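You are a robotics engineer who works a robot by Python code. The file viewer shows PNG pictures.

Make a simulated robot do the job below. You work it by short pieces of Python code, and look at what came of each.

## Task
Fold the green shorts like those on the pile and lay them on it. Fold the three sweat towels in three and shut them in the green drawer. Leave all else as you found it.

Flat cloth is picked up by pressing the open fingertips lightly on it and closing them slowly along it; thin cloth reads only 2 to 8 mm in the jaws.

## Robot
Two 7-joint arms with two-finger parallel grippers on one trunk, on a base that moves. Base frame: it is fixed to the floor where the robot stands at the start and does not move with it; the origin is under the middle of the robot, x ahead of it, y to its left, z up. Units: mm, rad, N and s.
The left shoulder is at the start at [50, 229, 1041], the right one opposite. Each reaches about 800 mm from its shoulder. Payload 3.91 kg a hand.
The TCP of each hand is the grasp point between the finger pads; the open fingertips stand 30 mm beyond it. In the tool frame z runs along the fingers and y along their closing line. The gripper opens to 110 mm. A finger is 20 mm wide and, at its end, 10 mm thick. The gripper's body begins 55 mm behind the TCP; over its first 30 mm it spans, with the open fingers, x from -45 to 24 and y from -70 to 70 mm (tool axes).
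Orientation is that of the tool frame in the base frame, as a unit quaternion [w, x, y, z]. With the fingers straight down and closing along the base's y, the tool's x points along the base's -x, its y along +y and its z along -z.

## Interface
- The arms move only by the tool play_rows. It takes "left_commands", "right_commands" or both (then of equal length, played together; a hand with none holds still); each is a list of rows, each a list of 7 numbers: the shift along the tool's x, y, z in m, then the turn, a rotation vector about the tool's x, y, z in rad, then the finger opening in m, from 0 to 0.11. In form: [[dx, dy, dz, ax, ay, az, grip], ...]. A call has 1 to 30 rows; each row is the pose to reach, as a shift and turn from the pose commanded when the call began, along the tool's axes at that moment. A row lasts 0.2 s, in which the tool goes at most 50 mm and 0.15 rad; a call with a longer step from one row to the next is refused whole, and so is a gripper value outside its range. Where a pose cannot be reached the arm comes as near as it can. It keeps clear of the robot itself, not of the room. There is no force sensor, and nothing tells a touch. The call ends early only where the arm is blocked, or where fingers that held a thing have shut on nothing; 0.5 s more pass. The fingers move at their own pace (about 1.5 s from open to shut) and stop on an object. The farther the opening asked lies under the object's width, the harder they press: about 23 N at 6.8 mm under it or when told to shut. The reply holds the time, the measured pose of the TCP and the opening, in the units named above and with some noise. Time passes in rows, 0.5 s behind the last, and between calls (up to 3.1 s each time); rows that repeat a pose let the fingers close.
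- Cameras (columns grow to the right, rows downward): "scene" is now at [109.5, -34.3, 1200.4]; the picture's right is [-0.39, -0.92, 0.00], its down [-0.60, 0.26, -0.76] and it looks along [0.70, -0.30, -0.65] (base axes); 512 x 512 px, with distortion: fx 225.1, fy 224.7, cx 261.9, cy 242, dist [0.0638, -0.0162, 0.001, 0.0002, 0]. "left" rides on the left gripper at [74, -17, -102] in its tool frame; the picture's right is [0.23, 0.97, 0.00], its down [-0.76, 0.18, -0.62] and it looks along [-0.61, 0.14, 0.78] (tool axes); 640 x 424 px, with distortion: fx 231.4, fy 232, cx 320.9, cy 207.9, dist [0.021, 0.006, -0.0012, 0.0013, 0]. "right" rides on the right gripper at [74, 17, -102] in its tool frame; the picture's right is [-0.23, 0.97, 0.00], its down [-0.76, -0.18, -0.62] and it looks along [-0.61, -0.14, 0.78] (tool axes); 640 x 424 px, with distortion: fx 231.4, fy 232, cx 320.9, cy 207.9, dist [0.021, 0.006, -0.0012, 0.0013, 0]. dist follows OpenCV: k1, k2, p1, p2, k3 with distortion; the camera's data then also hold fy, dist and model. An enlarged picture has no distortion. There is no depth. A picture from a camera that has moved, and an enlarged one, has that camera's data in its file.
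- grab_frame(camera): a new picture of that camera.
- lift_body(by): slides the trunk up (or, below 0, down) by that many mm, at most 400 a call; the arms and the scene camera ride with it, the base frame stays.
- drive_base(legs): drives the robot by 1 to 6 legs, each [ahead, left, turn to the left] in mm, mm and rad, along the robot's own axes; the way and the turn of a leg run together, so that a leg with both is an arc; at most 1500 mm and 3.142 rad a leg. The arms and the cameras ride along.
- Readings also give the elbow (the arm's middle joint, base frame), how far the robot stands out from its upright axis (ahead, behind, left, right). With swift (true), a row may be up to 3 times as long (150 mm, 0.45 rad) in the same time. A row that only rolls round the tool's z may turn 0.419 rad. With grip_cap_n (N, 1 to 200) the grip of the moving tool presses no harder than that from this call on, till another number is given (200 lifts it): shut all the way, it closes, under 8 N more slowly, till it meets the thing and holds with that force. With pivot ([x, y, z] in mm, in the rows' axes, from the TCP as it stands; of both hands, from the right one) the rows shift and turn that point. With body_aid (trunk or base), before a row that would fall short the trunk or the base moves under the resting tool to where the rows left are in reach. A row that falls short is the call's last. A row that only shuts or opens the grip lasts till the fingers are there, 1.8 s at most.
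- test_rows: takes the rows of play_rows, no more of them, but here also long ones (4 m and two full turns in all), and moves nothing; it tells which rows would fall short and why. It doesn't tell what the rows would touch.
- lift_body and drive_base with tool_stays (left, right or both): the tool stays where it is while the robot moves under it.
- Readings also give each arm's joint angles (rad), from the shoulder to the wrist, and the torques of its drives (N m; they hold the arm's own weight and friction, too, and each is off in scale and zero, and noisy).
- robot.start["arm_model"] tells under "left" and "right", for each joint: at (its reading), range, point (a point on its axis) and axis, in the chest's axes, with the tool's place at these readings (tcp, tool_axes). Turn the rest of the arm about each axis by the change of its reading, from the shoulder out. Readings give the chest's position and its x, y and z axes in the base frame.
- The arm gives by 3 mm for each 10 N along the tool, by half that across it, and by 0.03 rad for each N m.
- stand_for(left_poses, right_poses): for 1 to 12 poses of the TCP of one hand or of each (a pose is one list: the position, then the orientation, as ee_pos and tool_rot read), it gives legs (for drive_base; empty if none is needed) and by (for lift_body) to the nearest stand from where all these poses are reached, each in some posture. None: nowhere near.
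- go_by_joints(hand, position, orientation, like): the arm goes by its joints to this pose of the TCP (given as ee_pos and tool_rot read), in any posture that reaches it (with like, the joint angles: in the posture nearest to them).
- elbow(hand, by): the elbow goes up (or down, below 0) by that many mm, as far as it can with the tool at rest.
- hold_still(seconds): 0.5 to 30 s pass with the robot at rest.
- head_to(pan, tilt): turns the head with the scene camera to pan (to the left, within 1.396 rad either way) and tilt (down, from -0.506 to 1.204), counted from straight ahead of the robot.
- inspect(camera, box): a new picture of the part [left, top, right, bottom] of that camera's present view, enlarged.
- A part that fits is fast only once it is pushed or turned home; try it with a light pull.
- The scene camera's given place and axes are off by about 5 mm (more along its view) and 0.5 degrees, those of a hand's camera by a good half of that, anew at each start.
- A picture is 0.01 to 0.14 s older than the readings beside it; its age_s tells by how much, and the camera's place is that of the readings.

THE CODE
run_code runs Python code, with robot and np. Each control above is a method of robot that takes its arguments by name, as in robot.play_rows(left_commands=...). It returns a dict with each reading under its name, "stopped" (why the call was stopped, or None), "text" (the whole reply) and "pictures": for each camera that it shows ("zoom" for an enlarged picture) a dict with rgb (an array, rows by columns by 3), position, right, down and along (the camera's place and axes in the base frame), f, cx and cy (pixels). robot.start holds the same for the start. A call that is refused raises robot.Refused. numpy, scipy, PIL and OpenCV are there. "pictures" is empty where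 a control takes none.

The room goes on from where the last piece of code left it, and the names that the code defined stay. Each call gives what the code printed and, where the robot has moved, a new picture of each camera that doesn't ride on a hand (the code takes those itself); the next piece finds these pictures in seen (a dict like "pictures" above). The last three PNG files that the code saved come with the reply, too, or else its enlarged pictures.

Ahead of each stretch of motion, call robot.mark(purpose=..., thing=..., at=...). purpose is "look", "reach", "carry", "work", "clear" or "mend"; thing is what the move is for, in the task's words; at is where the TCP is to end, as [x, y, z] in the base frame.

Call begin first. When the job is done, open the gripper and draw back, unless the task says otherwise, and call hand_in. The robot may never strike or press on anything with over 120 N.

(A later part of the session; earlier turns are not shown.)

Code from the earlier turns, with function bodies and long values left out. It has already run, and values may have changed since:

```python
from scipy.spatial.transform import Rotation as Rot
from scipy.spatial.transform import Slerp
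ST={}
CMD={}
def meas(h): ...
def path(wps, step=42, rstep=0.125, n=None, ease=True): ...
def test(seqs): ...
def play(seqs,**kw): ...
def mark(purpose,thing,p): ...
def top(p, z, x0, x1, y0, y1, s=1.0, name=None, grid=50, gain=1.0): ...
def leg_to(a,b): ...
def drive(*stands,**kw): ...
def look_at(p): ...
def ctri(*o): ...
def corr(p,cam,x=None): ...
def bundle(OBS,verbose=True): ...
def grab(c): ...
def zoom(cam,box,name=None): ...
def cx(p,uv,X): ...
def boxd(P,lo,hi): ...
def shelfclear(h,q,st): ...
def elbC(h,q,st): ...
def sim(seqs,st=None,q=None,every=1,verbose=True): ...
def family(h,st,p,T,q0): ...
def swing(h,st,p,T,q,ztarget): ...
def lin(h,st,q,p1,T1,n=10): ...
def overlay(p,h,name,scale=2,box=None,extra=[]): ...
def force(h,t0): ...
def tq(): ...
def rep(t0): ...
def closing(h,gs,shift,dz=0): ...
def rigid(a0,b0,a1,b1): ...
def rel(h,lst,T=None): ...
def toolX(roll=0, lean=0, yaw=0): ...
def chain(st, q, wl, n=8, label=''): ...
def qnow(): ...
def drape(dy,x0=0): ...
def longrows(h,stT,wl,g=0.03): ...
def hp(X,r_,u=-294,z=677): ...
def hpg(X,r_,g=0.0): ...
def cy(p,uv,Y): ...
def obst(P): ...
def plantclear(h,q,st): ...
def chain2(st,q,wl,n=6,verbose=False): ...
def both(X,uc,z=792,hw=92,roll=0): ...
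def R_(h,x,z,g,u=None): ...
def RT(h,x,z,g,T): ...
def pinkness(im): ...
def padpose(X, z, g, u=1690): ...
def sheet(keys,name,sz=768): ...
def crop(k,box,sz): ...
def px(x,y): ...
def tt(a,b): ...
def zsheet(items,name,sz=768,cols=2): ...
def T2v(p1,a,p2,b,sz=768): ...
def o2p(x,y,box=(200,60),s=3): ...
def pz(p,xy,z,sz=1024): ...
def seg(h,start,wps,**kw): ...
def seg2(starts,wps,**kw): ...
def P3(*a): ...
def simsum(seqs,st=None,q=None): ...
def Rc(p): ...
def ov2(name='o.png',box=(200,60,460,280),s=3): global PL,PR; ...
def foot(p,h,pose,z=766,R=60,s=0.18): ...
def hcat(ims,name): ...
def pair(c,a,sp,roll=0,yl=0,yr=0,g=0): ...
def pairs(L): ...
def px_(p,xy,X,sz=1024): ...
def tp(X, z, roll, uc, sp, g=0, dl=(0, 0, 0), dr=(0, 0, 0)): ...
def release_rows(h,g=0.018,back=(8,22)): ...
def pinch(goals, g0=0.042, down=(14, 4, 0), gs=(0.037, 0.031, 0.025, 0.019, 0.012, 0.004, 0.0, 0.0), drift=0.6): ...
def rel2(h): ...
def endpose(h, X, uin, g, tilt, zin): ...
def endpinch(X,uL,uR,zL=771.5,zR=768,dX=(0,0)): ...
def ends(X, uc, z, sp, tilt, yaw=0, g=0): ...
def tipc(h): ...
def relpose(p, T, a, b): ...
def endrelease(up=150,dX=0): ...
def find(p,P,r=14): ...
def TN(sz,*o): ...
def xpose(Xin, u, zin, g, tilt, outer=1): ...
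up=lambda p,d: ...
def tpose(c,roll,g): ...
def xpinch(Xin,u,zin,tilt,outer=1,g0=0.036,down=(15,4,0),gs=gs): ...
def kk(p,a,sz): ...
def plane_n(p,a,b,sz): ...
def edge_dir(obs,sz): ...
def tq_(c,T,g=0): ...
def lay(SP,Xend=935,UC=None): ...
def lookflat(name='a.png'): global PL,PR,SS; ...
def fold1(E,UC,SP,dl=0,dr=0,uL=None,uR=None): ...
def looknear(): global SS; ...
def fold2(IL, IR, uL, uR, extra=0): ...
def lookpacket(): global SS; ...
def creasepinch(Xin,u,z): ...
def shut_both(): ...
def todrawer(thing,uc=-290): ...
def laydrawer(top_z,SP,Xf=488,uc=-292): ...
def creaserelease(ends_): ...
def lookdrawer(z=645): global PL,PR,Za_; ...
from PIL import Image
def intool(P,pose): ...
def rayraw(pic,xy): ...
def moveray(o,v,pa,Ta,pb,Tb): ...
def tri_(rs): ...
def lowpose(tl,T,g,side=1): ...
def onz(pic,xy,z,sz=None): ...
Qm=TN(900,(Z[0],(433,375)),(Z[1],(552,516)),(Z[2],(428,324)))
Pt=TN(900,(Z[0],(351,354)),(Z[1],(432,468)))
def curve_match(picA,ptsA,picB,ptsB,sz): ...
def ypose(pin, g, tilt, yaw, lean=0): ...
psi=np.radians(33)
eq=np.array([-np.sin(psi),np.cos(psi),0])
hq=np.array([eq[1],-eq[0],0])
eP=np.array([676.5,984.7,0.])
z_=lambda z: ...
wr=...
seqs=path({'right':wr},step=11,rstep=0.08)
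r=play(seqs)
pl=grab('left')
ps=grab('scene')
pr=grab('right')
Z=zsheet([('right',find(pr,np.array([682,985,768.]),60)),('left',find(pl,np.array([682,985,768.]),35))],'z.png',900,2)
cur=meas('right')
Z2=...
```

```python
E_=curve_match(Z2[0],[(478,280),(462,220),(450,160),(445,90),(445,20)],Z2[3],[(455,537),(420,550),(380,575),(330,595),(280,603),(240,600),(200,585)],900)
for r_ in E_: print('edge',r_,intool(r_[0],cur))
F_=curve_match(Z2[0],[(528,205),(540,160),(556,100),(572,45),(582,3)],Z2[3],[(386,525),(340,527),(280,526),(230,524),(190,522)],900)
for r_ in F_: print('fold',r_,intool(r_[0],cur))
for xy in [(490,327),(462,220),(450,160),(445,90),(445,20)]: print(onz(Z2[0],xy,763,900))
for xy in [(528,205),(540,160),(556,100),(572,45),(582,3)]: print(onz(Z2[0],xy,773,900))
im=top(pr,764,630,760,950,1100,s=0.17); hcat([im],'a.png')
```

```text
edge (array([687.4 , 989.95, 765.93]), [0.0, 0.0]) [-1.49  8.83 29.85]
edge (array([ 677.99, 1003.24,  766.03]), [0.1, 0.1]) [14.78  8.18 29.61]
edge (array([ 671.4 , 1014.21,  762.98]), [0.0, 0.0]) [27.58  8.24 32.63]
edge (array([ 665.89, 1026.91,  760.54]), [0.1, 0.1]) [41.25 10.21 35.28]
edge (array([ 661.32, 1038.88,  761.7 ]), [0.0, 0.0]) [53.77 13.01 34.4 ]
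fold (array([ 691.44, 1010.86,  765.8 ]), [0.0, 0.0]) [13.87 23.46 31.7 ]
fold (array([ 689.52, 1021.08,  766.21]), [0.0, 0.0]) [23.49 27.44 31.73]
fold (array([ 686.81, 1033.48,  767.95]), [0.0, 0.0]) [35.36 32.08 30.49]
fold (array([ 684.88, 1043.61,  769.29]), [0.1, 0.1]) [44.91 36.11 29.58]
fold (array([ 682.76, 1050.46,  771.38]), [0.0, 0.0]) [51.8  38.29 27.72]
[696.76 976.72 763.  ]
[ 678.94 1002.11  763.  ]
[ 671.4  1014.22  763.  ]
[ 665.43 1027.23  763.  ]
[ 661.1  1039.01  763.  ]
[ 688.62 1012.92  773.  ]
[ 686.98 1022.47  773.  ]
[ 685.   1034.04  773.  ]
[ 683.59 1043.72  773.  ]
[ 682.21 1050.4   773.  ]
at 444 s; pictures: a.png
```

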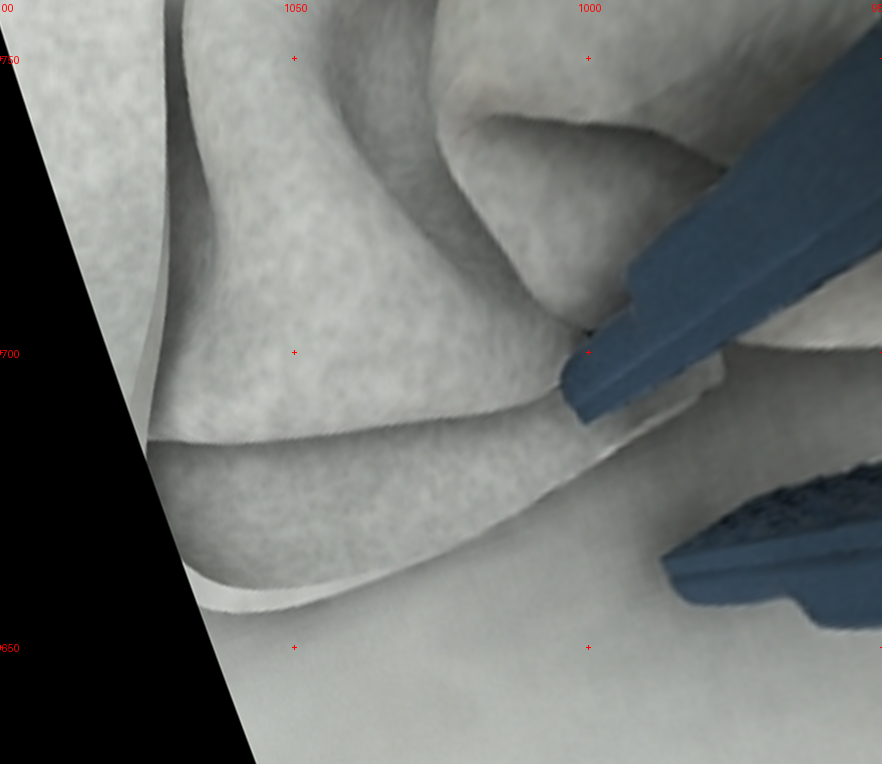

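```python
Z3=zsheet([('scene',find(ps,np.array([715,915,785.]),24)),('left',find(pl,np.array([715,915,785.]),45))],'z.png',960,2)
Image.fromarray(pl['rgb']).resize((1280,848),Image.LANCZOS).save('l.png')
```

```text
at 444 s; pictures: z.png, l.png
```

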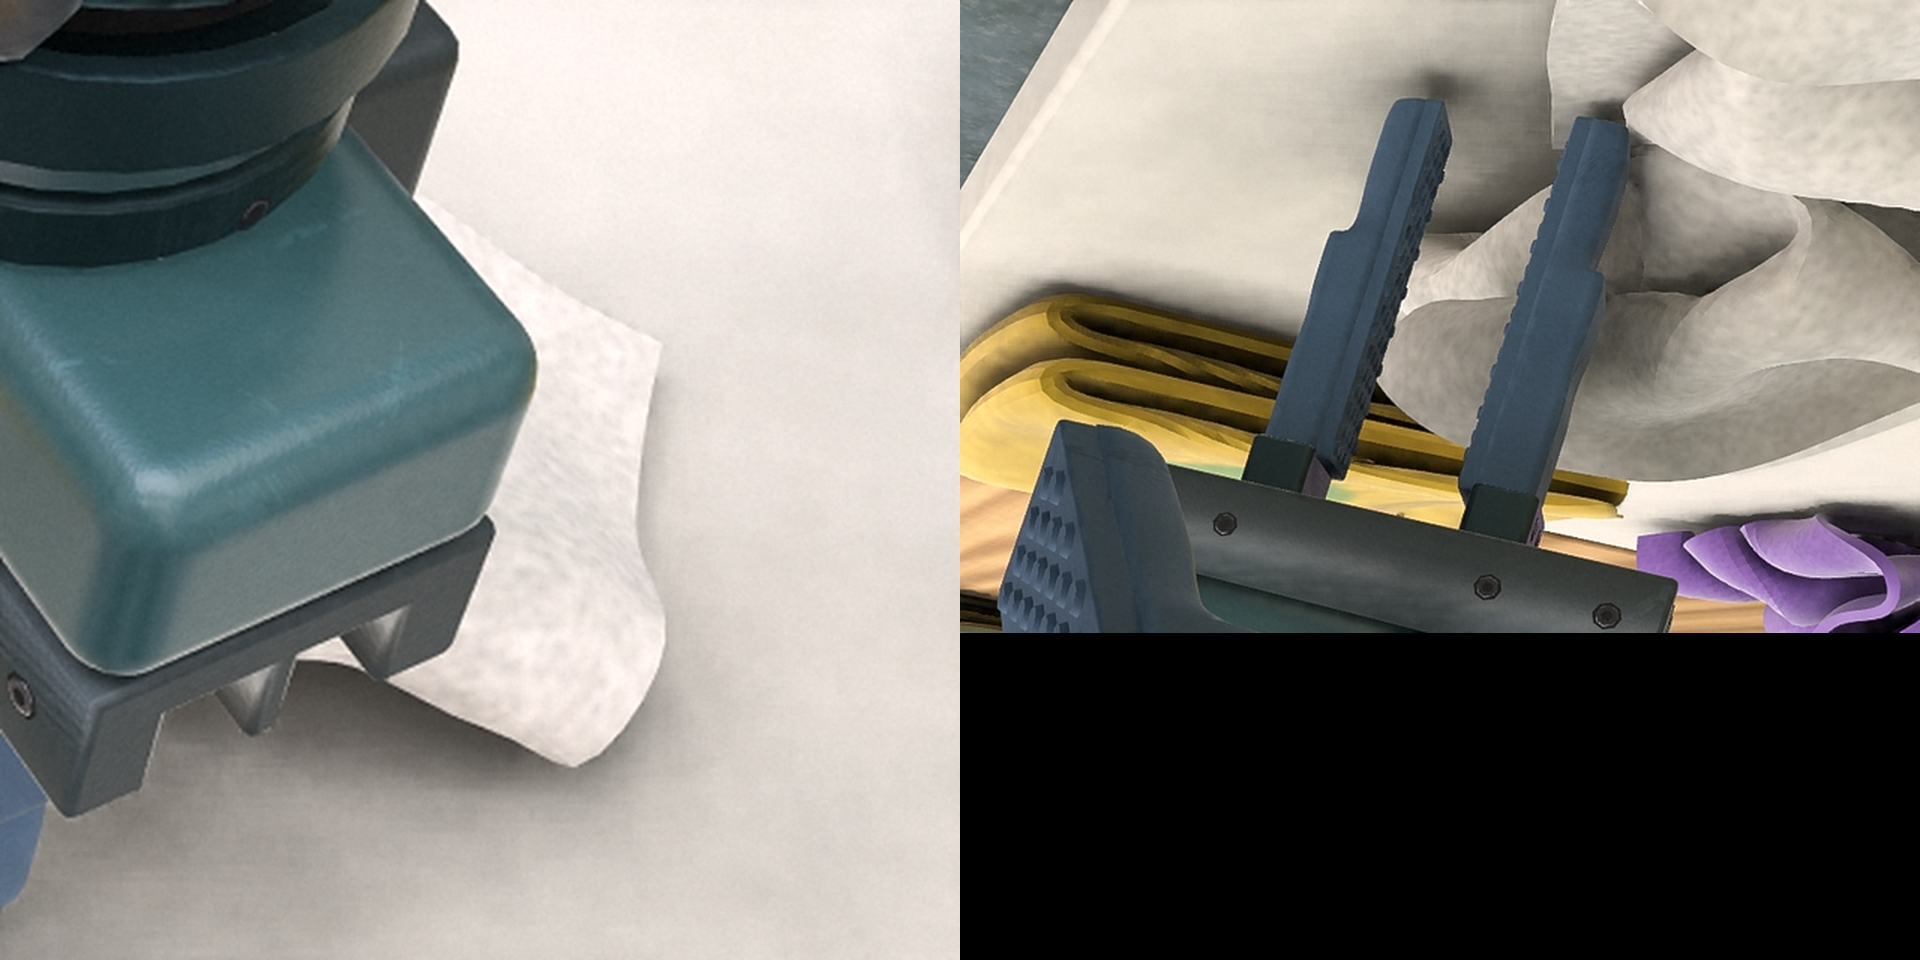

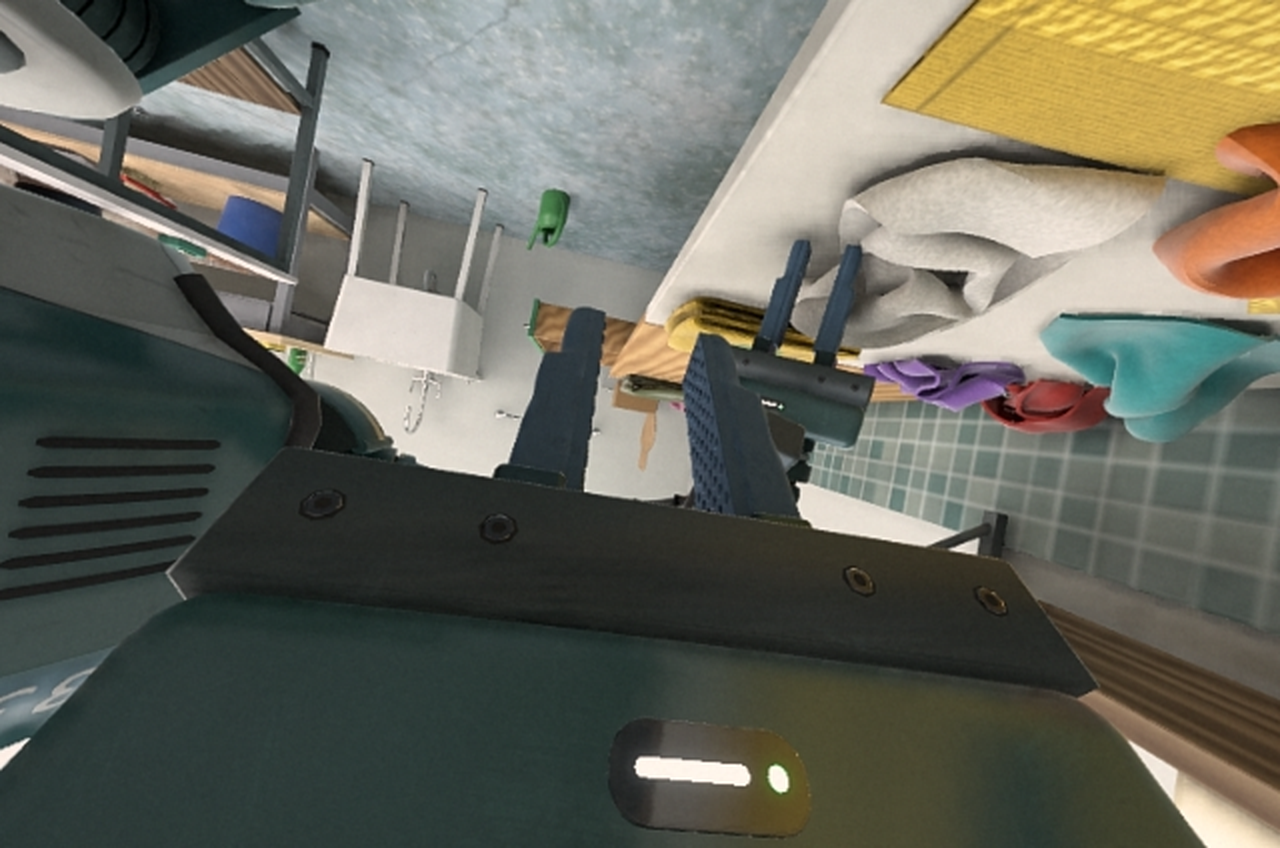

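```python
psi=np.radians(20); eq=np.array([-np.sin(psi),np.cos(psi),0]); hq=np.array([eq[1],-eq[0],0])
eP=np.array([663.5,1032,0.])
wr=[ypose(np.array([684,993,780.]),0.025,0.14,np.radians(31)),ypose(np.array([674,1015,788.]),0.025,0.14,np.radians(25)),ypose(eP+8*hq+z_(783),0.025,0.13,psi)]
seqs=path({'right':wr},step=18,rstep=0.08); print(len(seqs['right']))
mark('mend','white sweat towel',wr[-1][0])
r=play(seqs); print(r['stopped'])
pl=grab('left'); ps=grab('scene'); pr=grab('right')
Z=zsheet([('right',find(pr,np.array([675,1030,768.]),100)),('left',find(pl,np.array([675,1030,768.]),50))],'z.png',900,2)
im=top(pr,764,630,760,950,1100,s=0.17); im2=top(ps,764,630,760,950,1100,s=0.17); hcat([im,im2],'a.png')
```

```text
6
None
at 445 s; pictures: scene, z.png, a.png
```

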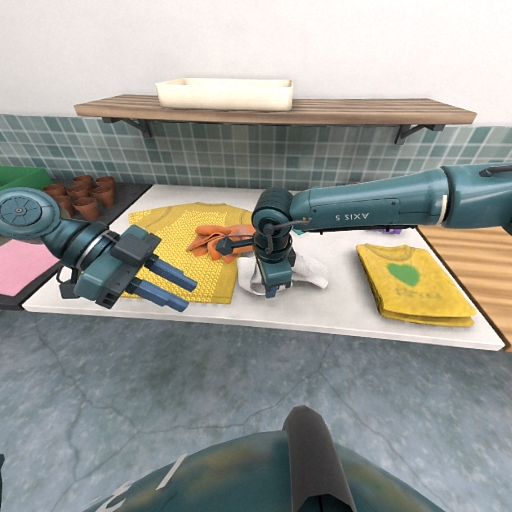

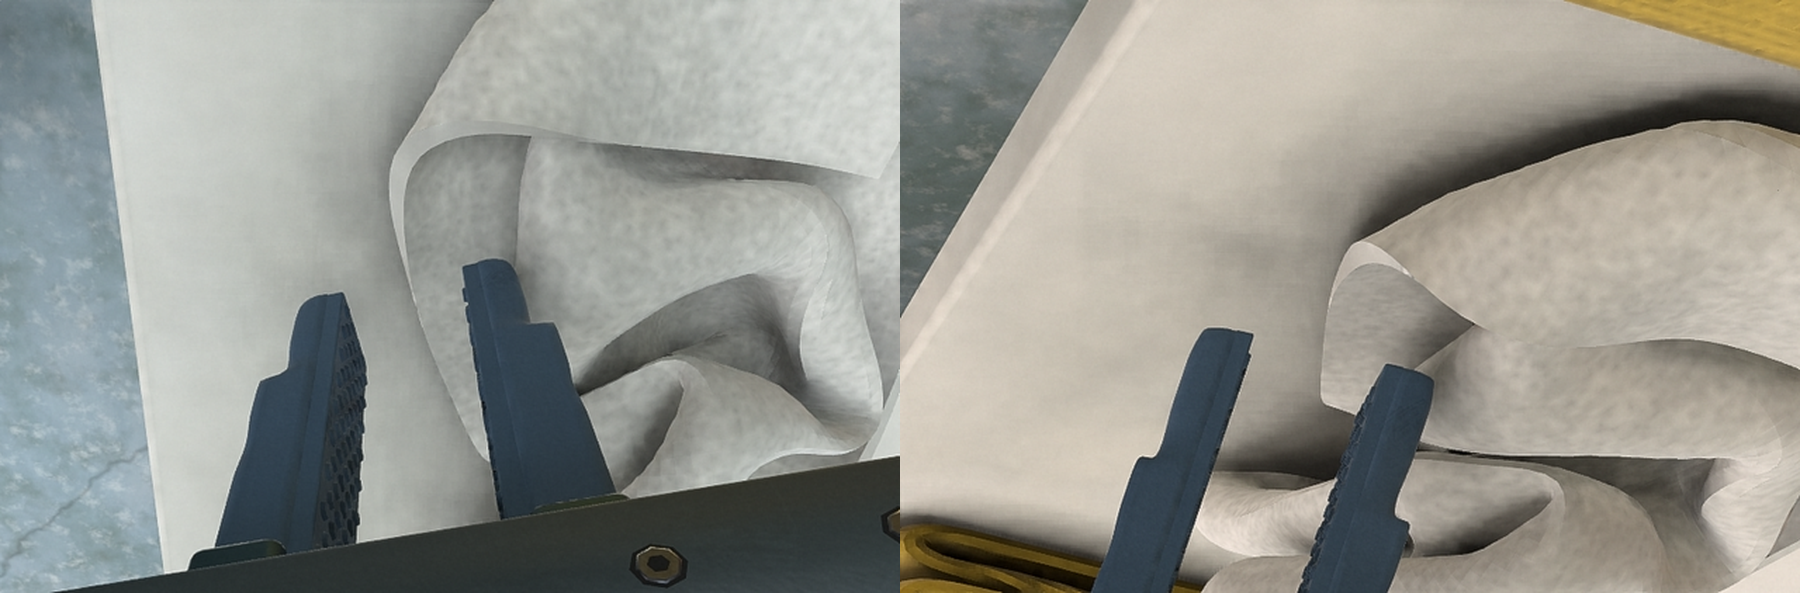

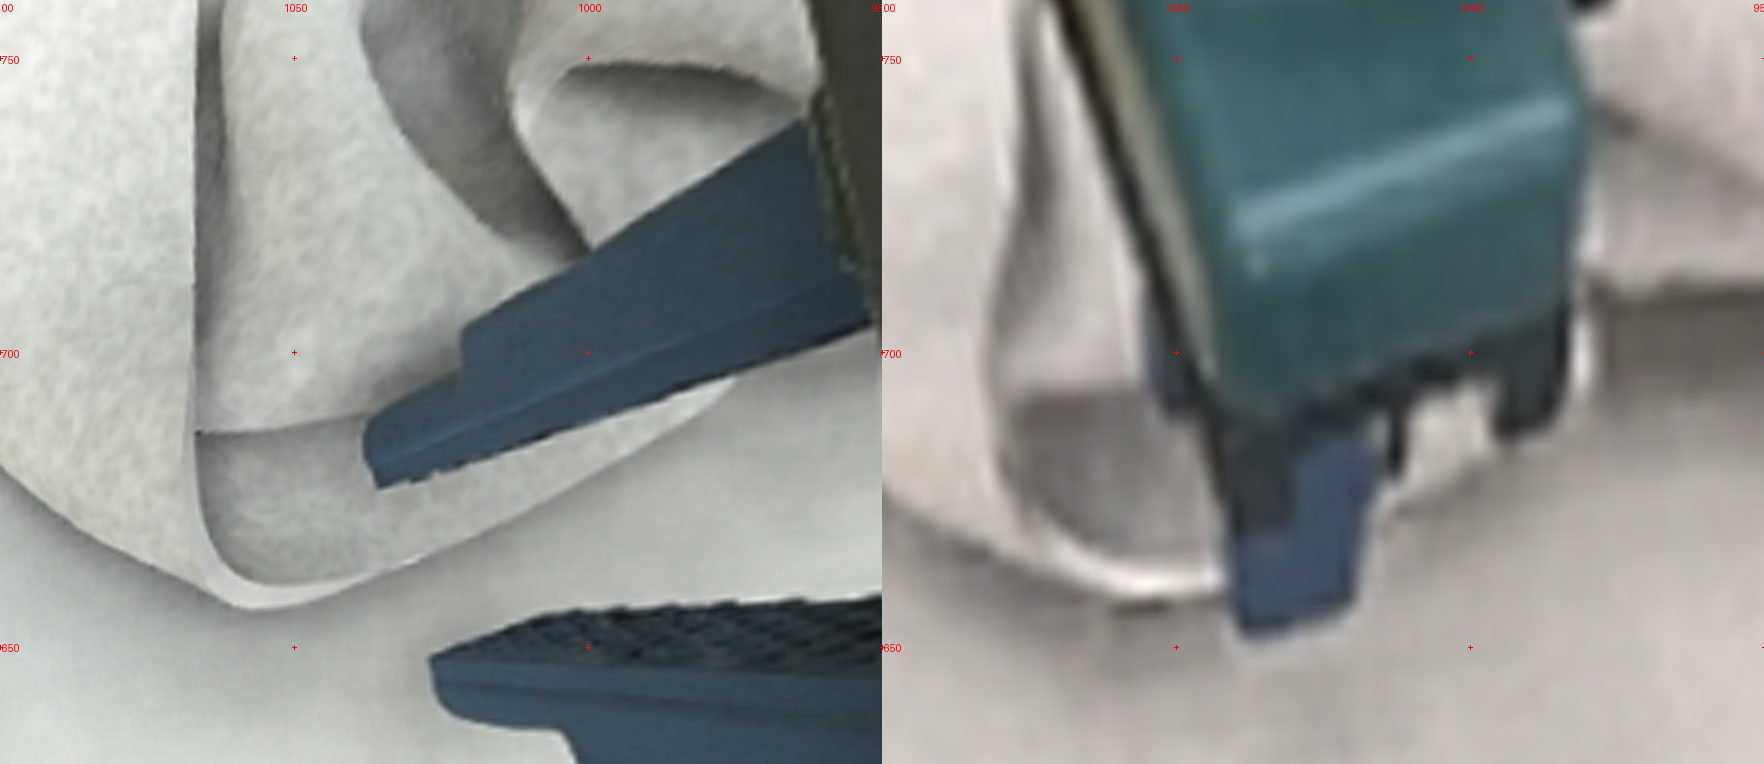

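```python
psi=np.radians(22); eq=np.array([-np.sin(psi),np.cos(psi),0]); hq=np.array([eq[1],-eq[0],0])
eP=np.array([664.5,1031,0.])
s=[ypose(eP+9.5*hq+z_(773),0.025,0.13,psi),ypose(eP+12*hq+z_(765),0.025,0.12,psi),ypose(eP+13.5*hq+z_(760.3),0.025,0.12,psi)]
for g,t in[(0.019,0.14),(0.013,0.17),(0.006,0.2)]: s.append(ypose(eP+13.5*hq+z_(760.3),g,t,psi))
s.append((s[-1][0]+2*hq,s[-1][1],0.0)); s.append(s[-1])
mark('reach','white sweat towel',s[-1][0])
r=play({'right':s}); print(r['stopped'],ST['right_opening'],meas('right')[0]-CMD['right'][0])
pl=grab('left'); ps=grab('scene'); pr=grab('right')
Z=zsheet([('right',find(pr,np.array([675,1030,768.]),70)),('left',find(pl,np.array([675,1030,768.]),50))],'z.png',900,2)
```

```text
None 2.2 [0.56 0.29 0.99]
at 447 s; pictures: scene, z.png
```

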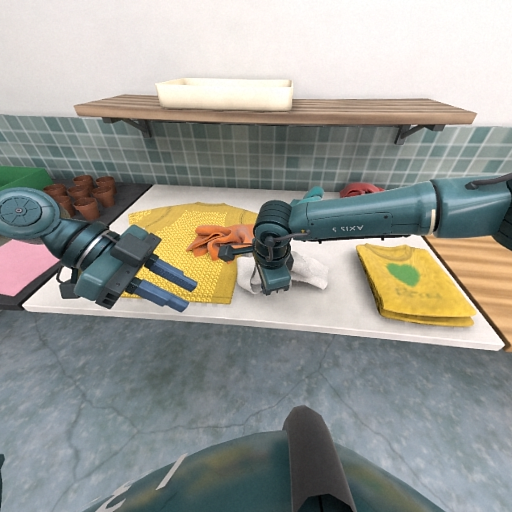

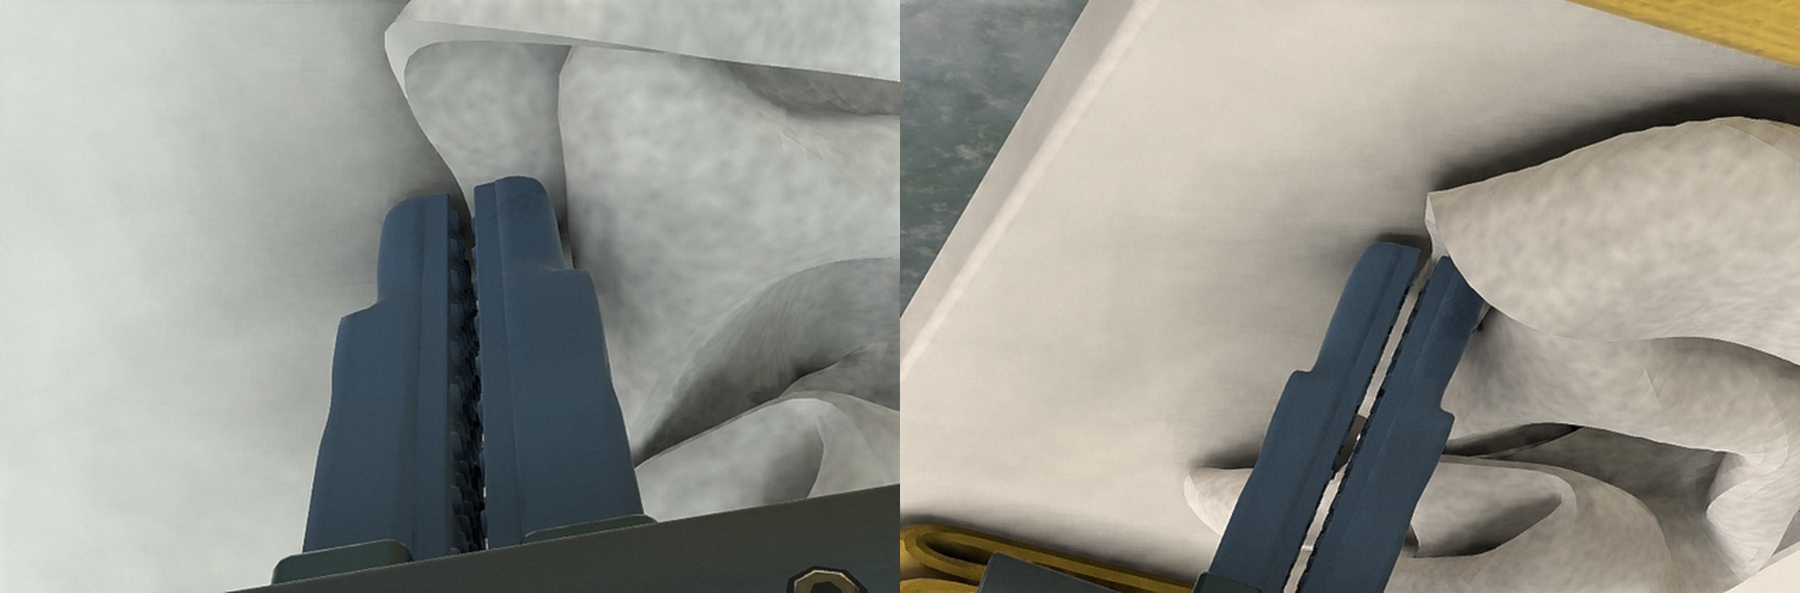

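```python
p,T=CMD['right']
s=[(p+z_(6)-1*hq,T,0.0),(p+z_(18)-4*hq,T,0.0),(p+z_(32)-9*hq,T,0.0)]
mark('work','white sweat towel',s[-1][0])
r=play({'right':s}); print(r['stopped'],ST['right_opening'])
pl=grab('left'); ps=grab('scene'); pr=grab('right')
Z=zsheet([('right',find(pr,tipc('right'),70)),('left',find(pl,tipc('right'),50)),('scene',(228,215,348,335))],'z.png',900,2)
```

```text
None 2.2
at 449 s; pictures: scene, z.png
```

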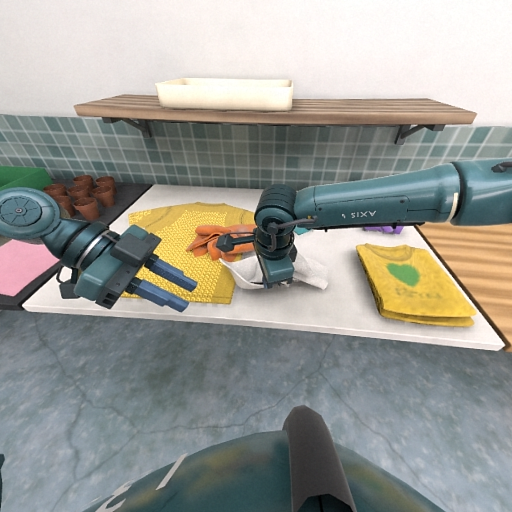

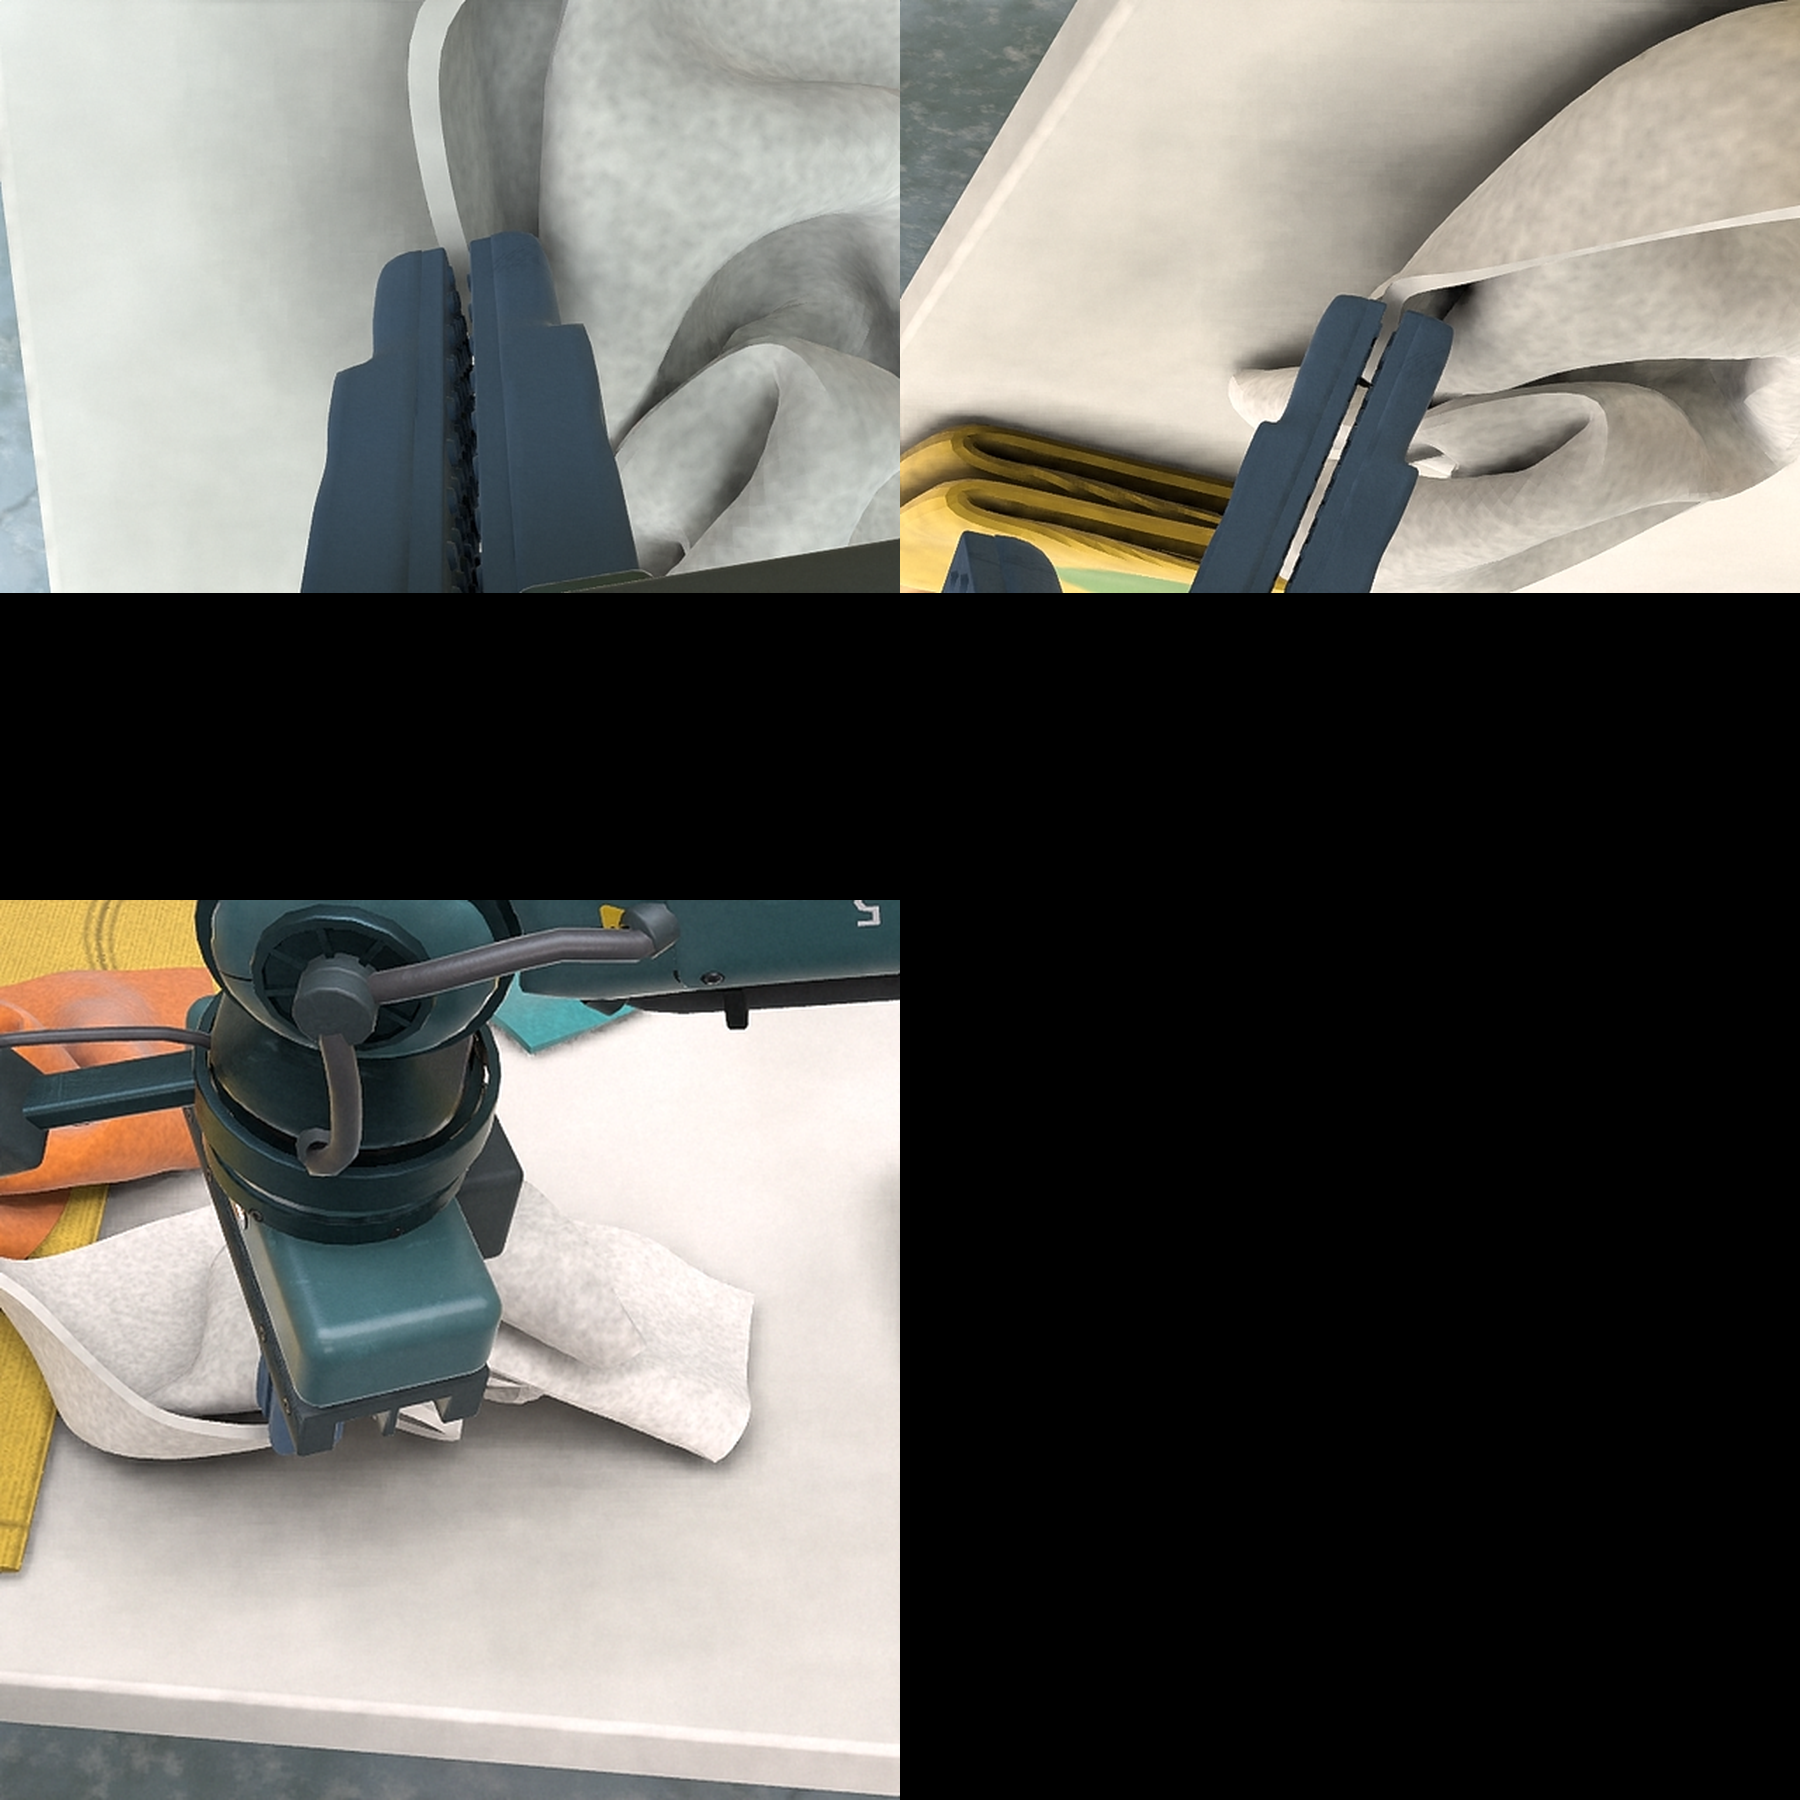

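```python
Z=zsheet([('scene',(200,235,280,315)),('left',(380,20,640,220)),('right',(220,0,560,230))],'z.png',900,2)
```

```text
at 449 s; pictures: z.png
```

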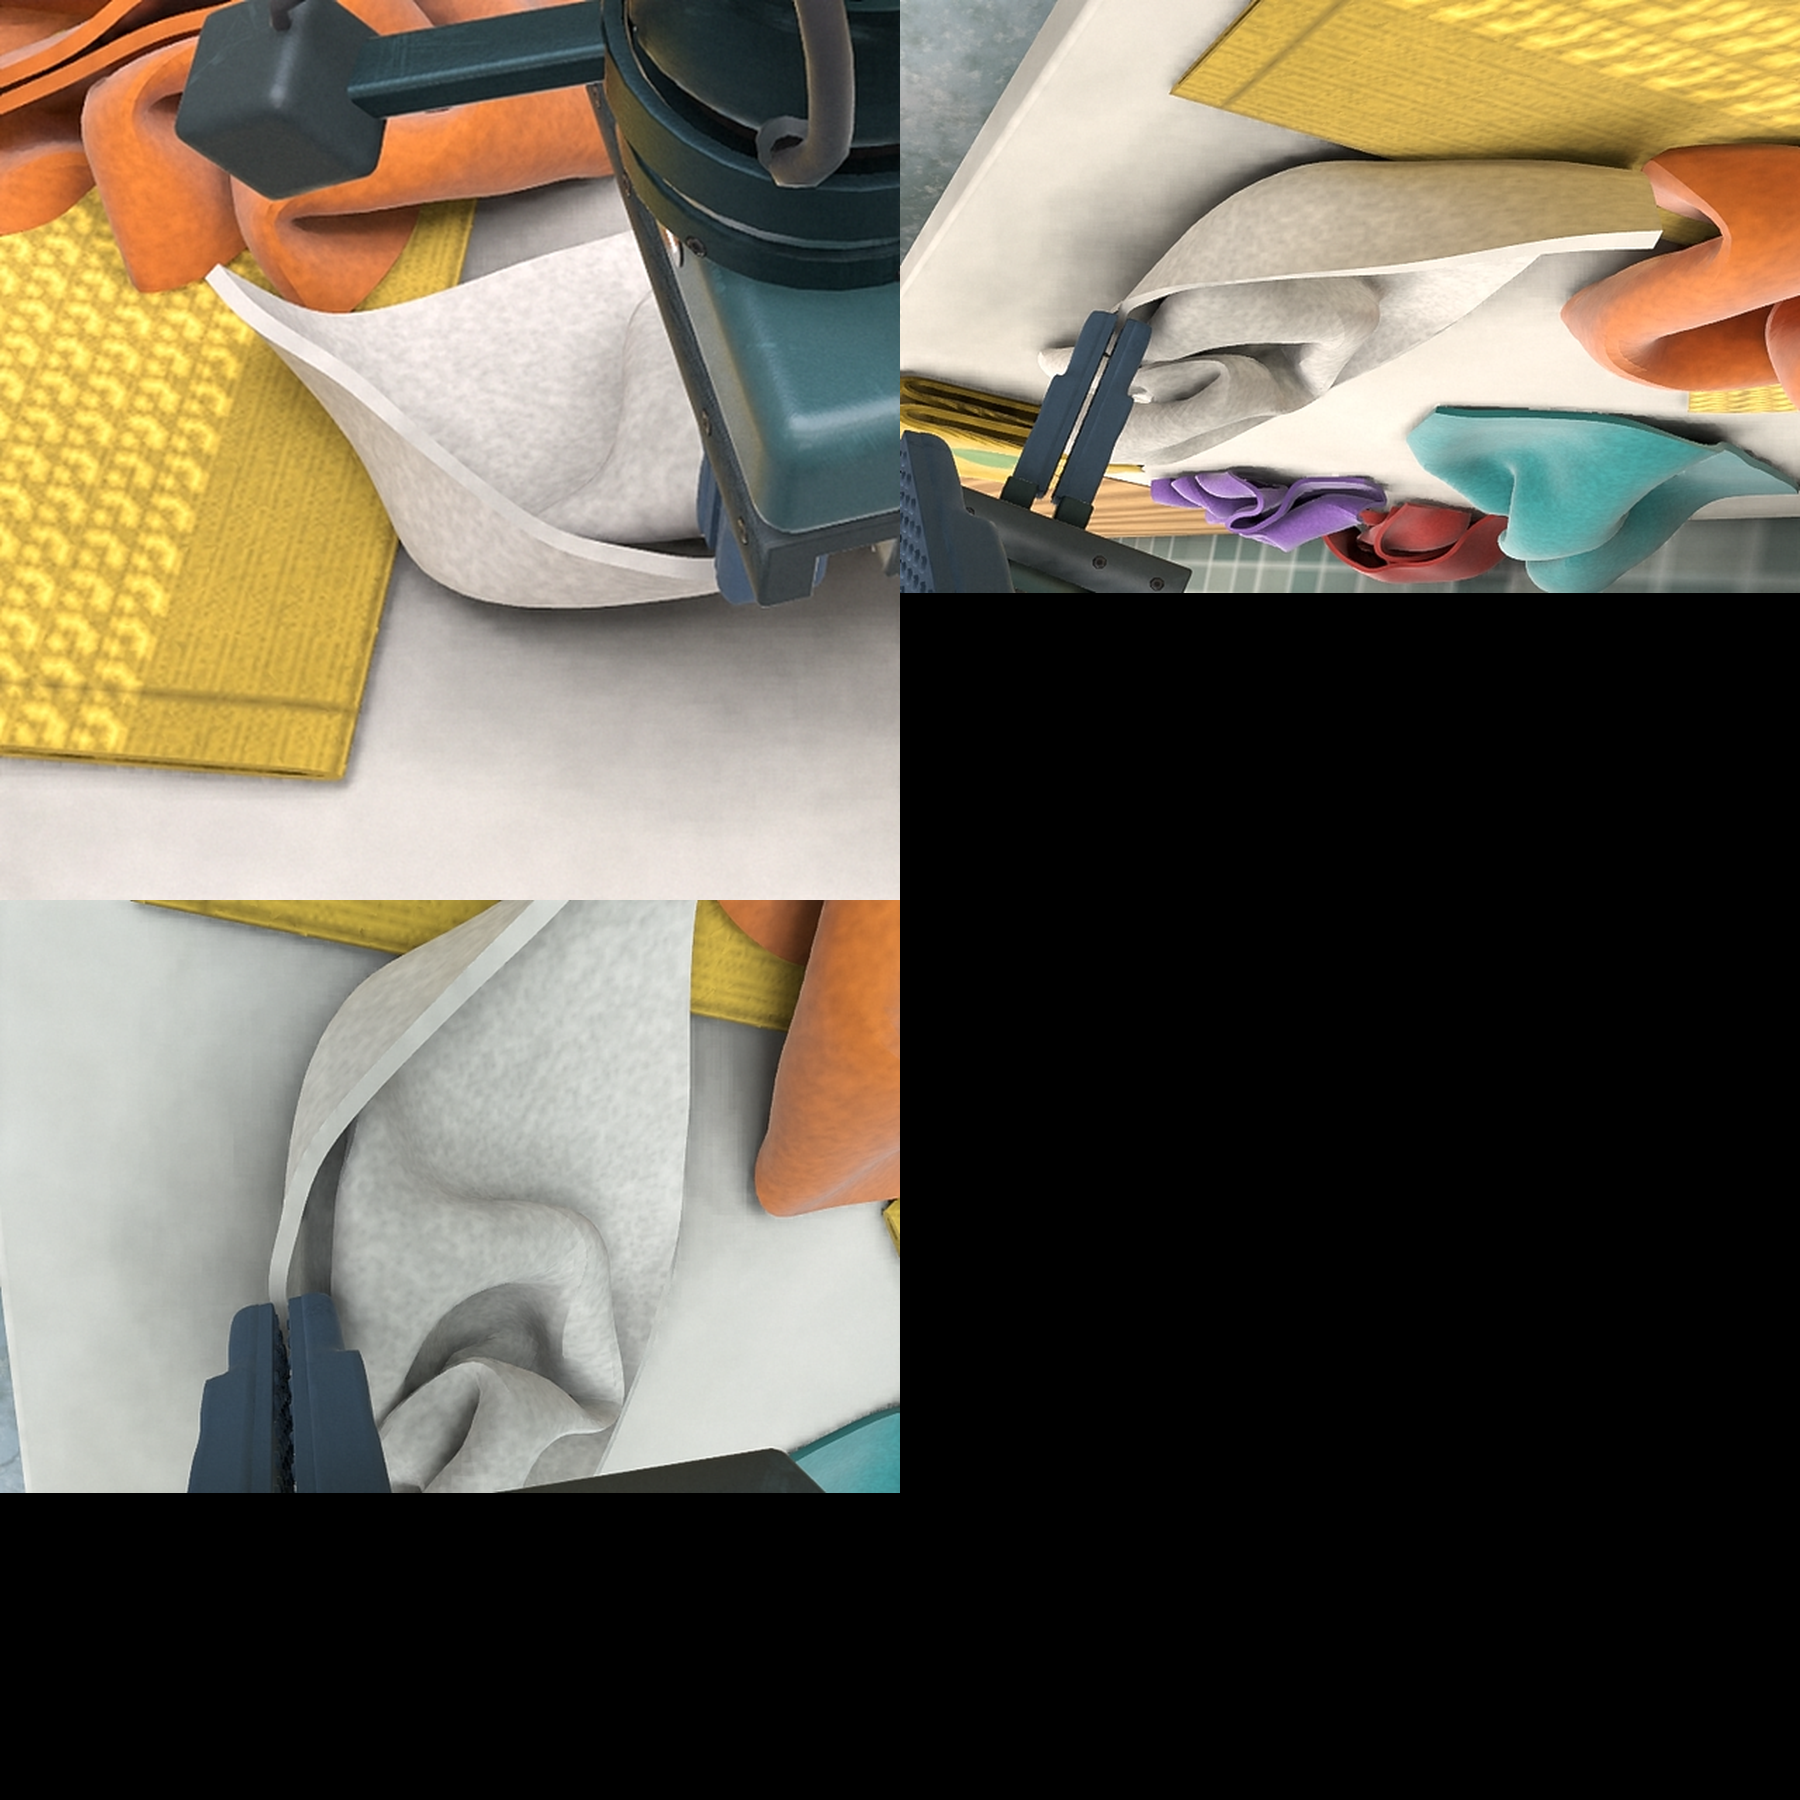

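```python
Z=zsheet([('scene',(212,252,242,282)),('left',(520,50,640,130))],'z.png',900,2)
P_=TN(900,(Z[0],(168,216)),(Z[1],(680,330))); print(P_)
```

```text
(array([ 727.34, 1167.58,  804.05]), [0.6, 0.6])
at 449 s; pictures: z.png
```

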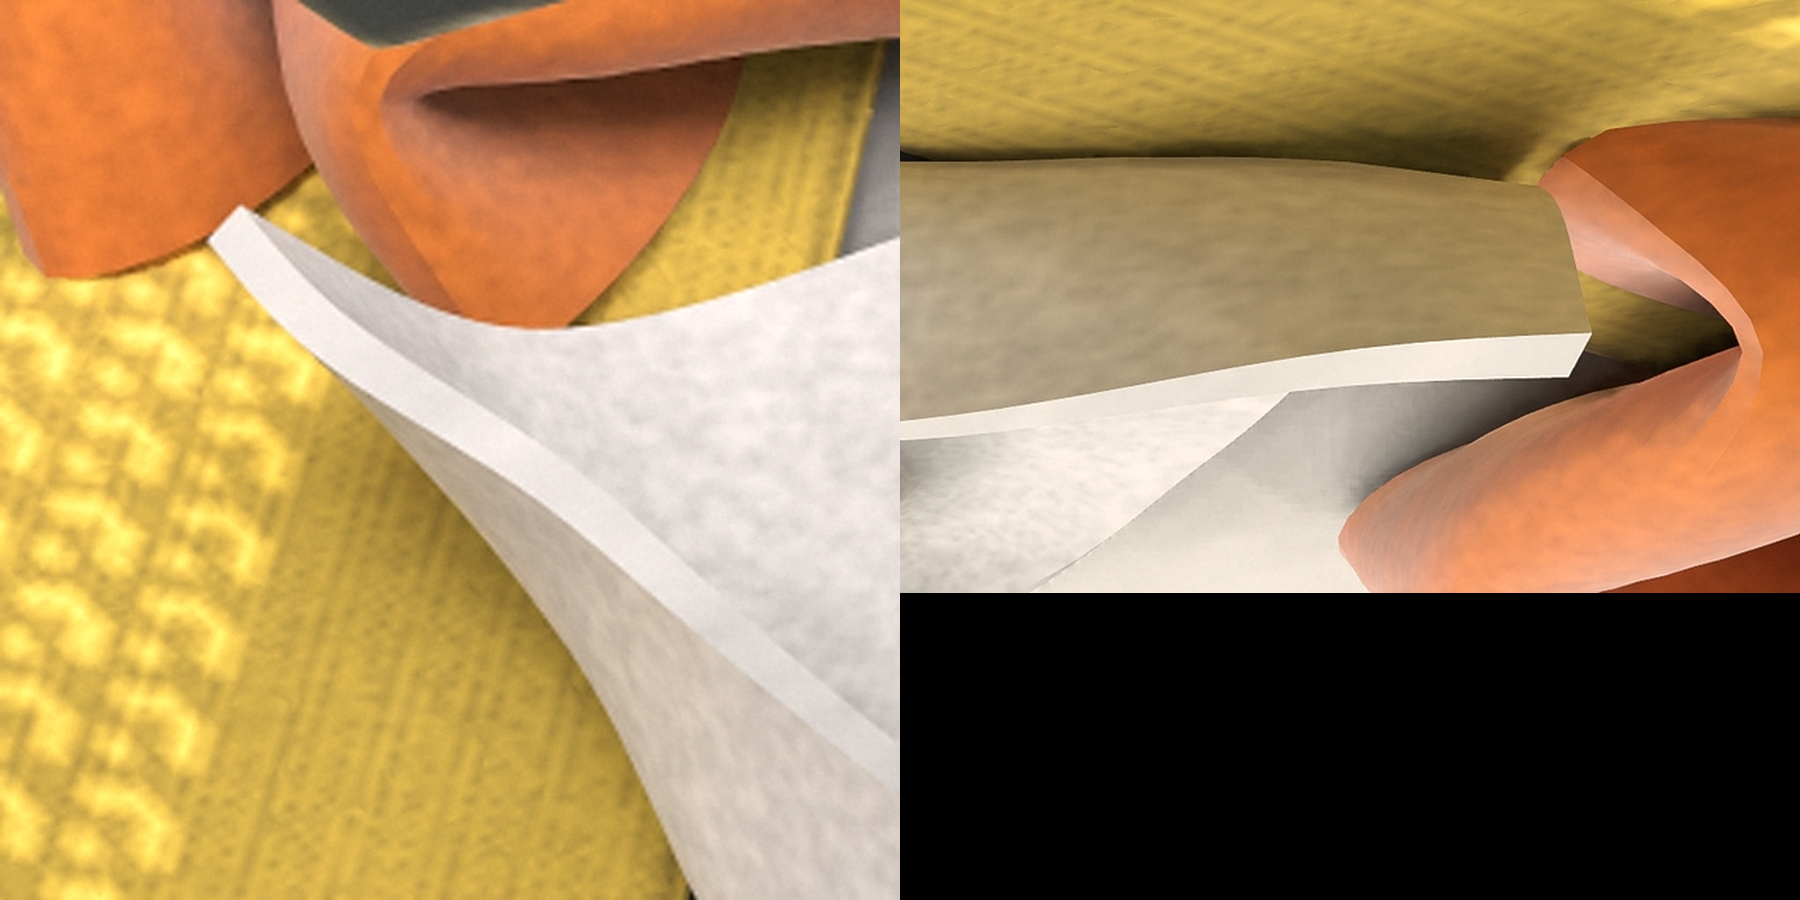

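```python
P_=TN(900,(Z[0],(225,223)),(Z[1],(680,355))); print(P_)
print(TN(900,(Z[0],(209,240)),(Z[1],(691,333))),TN(900,(Z[0],(241,206)),(Z[1],(668,377))))
for r_ in curve_match(Z[1],[(580,358),(480,364),(380,377),(250,396),(100,417),(0,430)],Z[0],[(225,223),(275,288),(330,340),(430,408),(540,478),(650,575),(760,665),(900,762)],900): print('short',r_)
for r_ in curve_match(Z[1],[(680,295),(672,255),(662,215),(648,190)],Z[0],[(225,223),(300,262),(360,290),(440,315),(540,332),(620,325),(750,288)],900): print('long',r_)
```

```text
(array([ 731.11, 1164.02,  802.49]), [2.4, 2.4])
(array([ 730.03, 1165.33,  801.27]), [2.4, 2.4]) (array([ 732.13, 1162.68,  803.77]), [2.5, 2.5])
short (array([ 725.57, 1161.79,  804.84]), [0.2, 0.2])
short (array([ 720.34, 1157.6 ,  804.97]), [0.0, 0.0])
short (array([ 715.04, 1153.1 ,  805.62]), [0.0, 0.0])
short (array([ 708.83, 1146.  ,  805.99]), [0.1, 0.1])
short (array([ 702.08, 1136.34,  805.93]), [0.1, 0.1])
short (array([ 697.64, 1128.77,  805.33]), [0.0, 0.0])
long (array([ 732.19, 1164.24,  798.33]), [0.1, 0.1])
long (array([ 735.59, 1160.85,  791.93]), [0.0, 0.0])
long (array([ 739.41, 1156.95,  784.97]), [0.0, 0.0])
long (array([ 742.84, 1153.1 ,  779.46]), [0.0, 0.0])
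at 449 s; pictures: none, as the robot has not moved
```

```python
def frame_xz(x,z):
    x=np.array(x,float);x/=np.linalg.norm(x);z=np.array(z,float);z=z-x*(z@x);z/=np.linalg.norm(z)
    return np.stack([x,np.cross(z,x),z],1)
Pw=np.array([731,1164,804.])
Tg=frame_xz((0.75,0.65,-0.1),(0.32,-0.42,-0.85)); print(Tg)
tipg=Pw-13*Tg[:,0]+16*Tg[:,2]
gl=tq_(tipg,Tg,0.028); pre=tq_(tipg-36*Tg[:,2],Tg,0.028)
Tm=Slerp([0,1],Rot.from_matrix([CMD['left'][1],Tg]))(0.6).as_matrix()
seqs=path({'left':[tq_((655,1195,872),Tm,0.03),pre]},step=34)
print(len(seqs['left']),simsum(seqs)); 
full={'left':seqs['left']+[gl]}
r=test(full); print(r['text'][:400])
```

```text
[[ 0.75  0.6   0.28]
 [ 0.65 -0.61 -0.45]
 [-0.1   0.52 -0.85]]
{'err': 0, 'arms': 42, 'shL': 249, 'shR': 283, 'bL': 202, 'bR': 200} qL [1.72, 1.04, -1.81, 1.9, 1.7, -0.88, -1.56] qR [1.78, 0.16, -1.86, 1.64, -1.56, 1.2, -0.5] elb [ 449.09 1481.54 1046.12] [ 559.19  733.62 1082.71]
11 {'left': array([ 1.72,  1.04, -1.81,  1.9 ,  1.7 , -0.88, -1.56]), 'right': array([ 1.77,  0.16, -1.86,  1.64, -1.56,  1.2 , -0.5 ])}
every row is in reach
every row is in reach
at 449 s; pictures: scene
```

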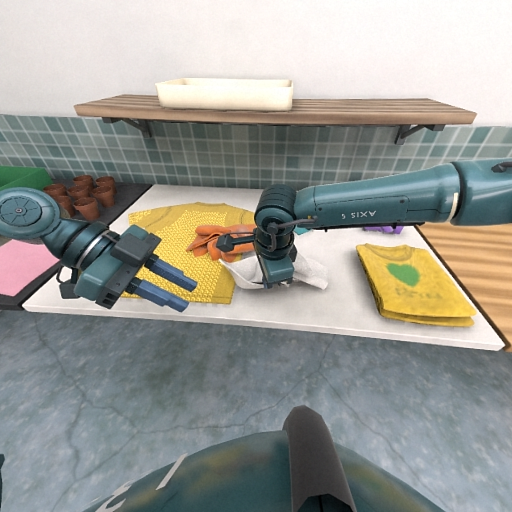

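```python
mark('reach','white sweat towel',gl[0])
r=play(seqs); print(r['stopped'],ST['right_opening'])
Zold=Z
pl=grab('left'); ps=grab('scene'); pr=grab('right')
Z=zsheet([('left',find(pl,Pw,70)),('scene',find(ps,Pw,24))],'z.png',900,2)
```

```text
None 2.2
at 452 s; pictures: scene, z.png
```

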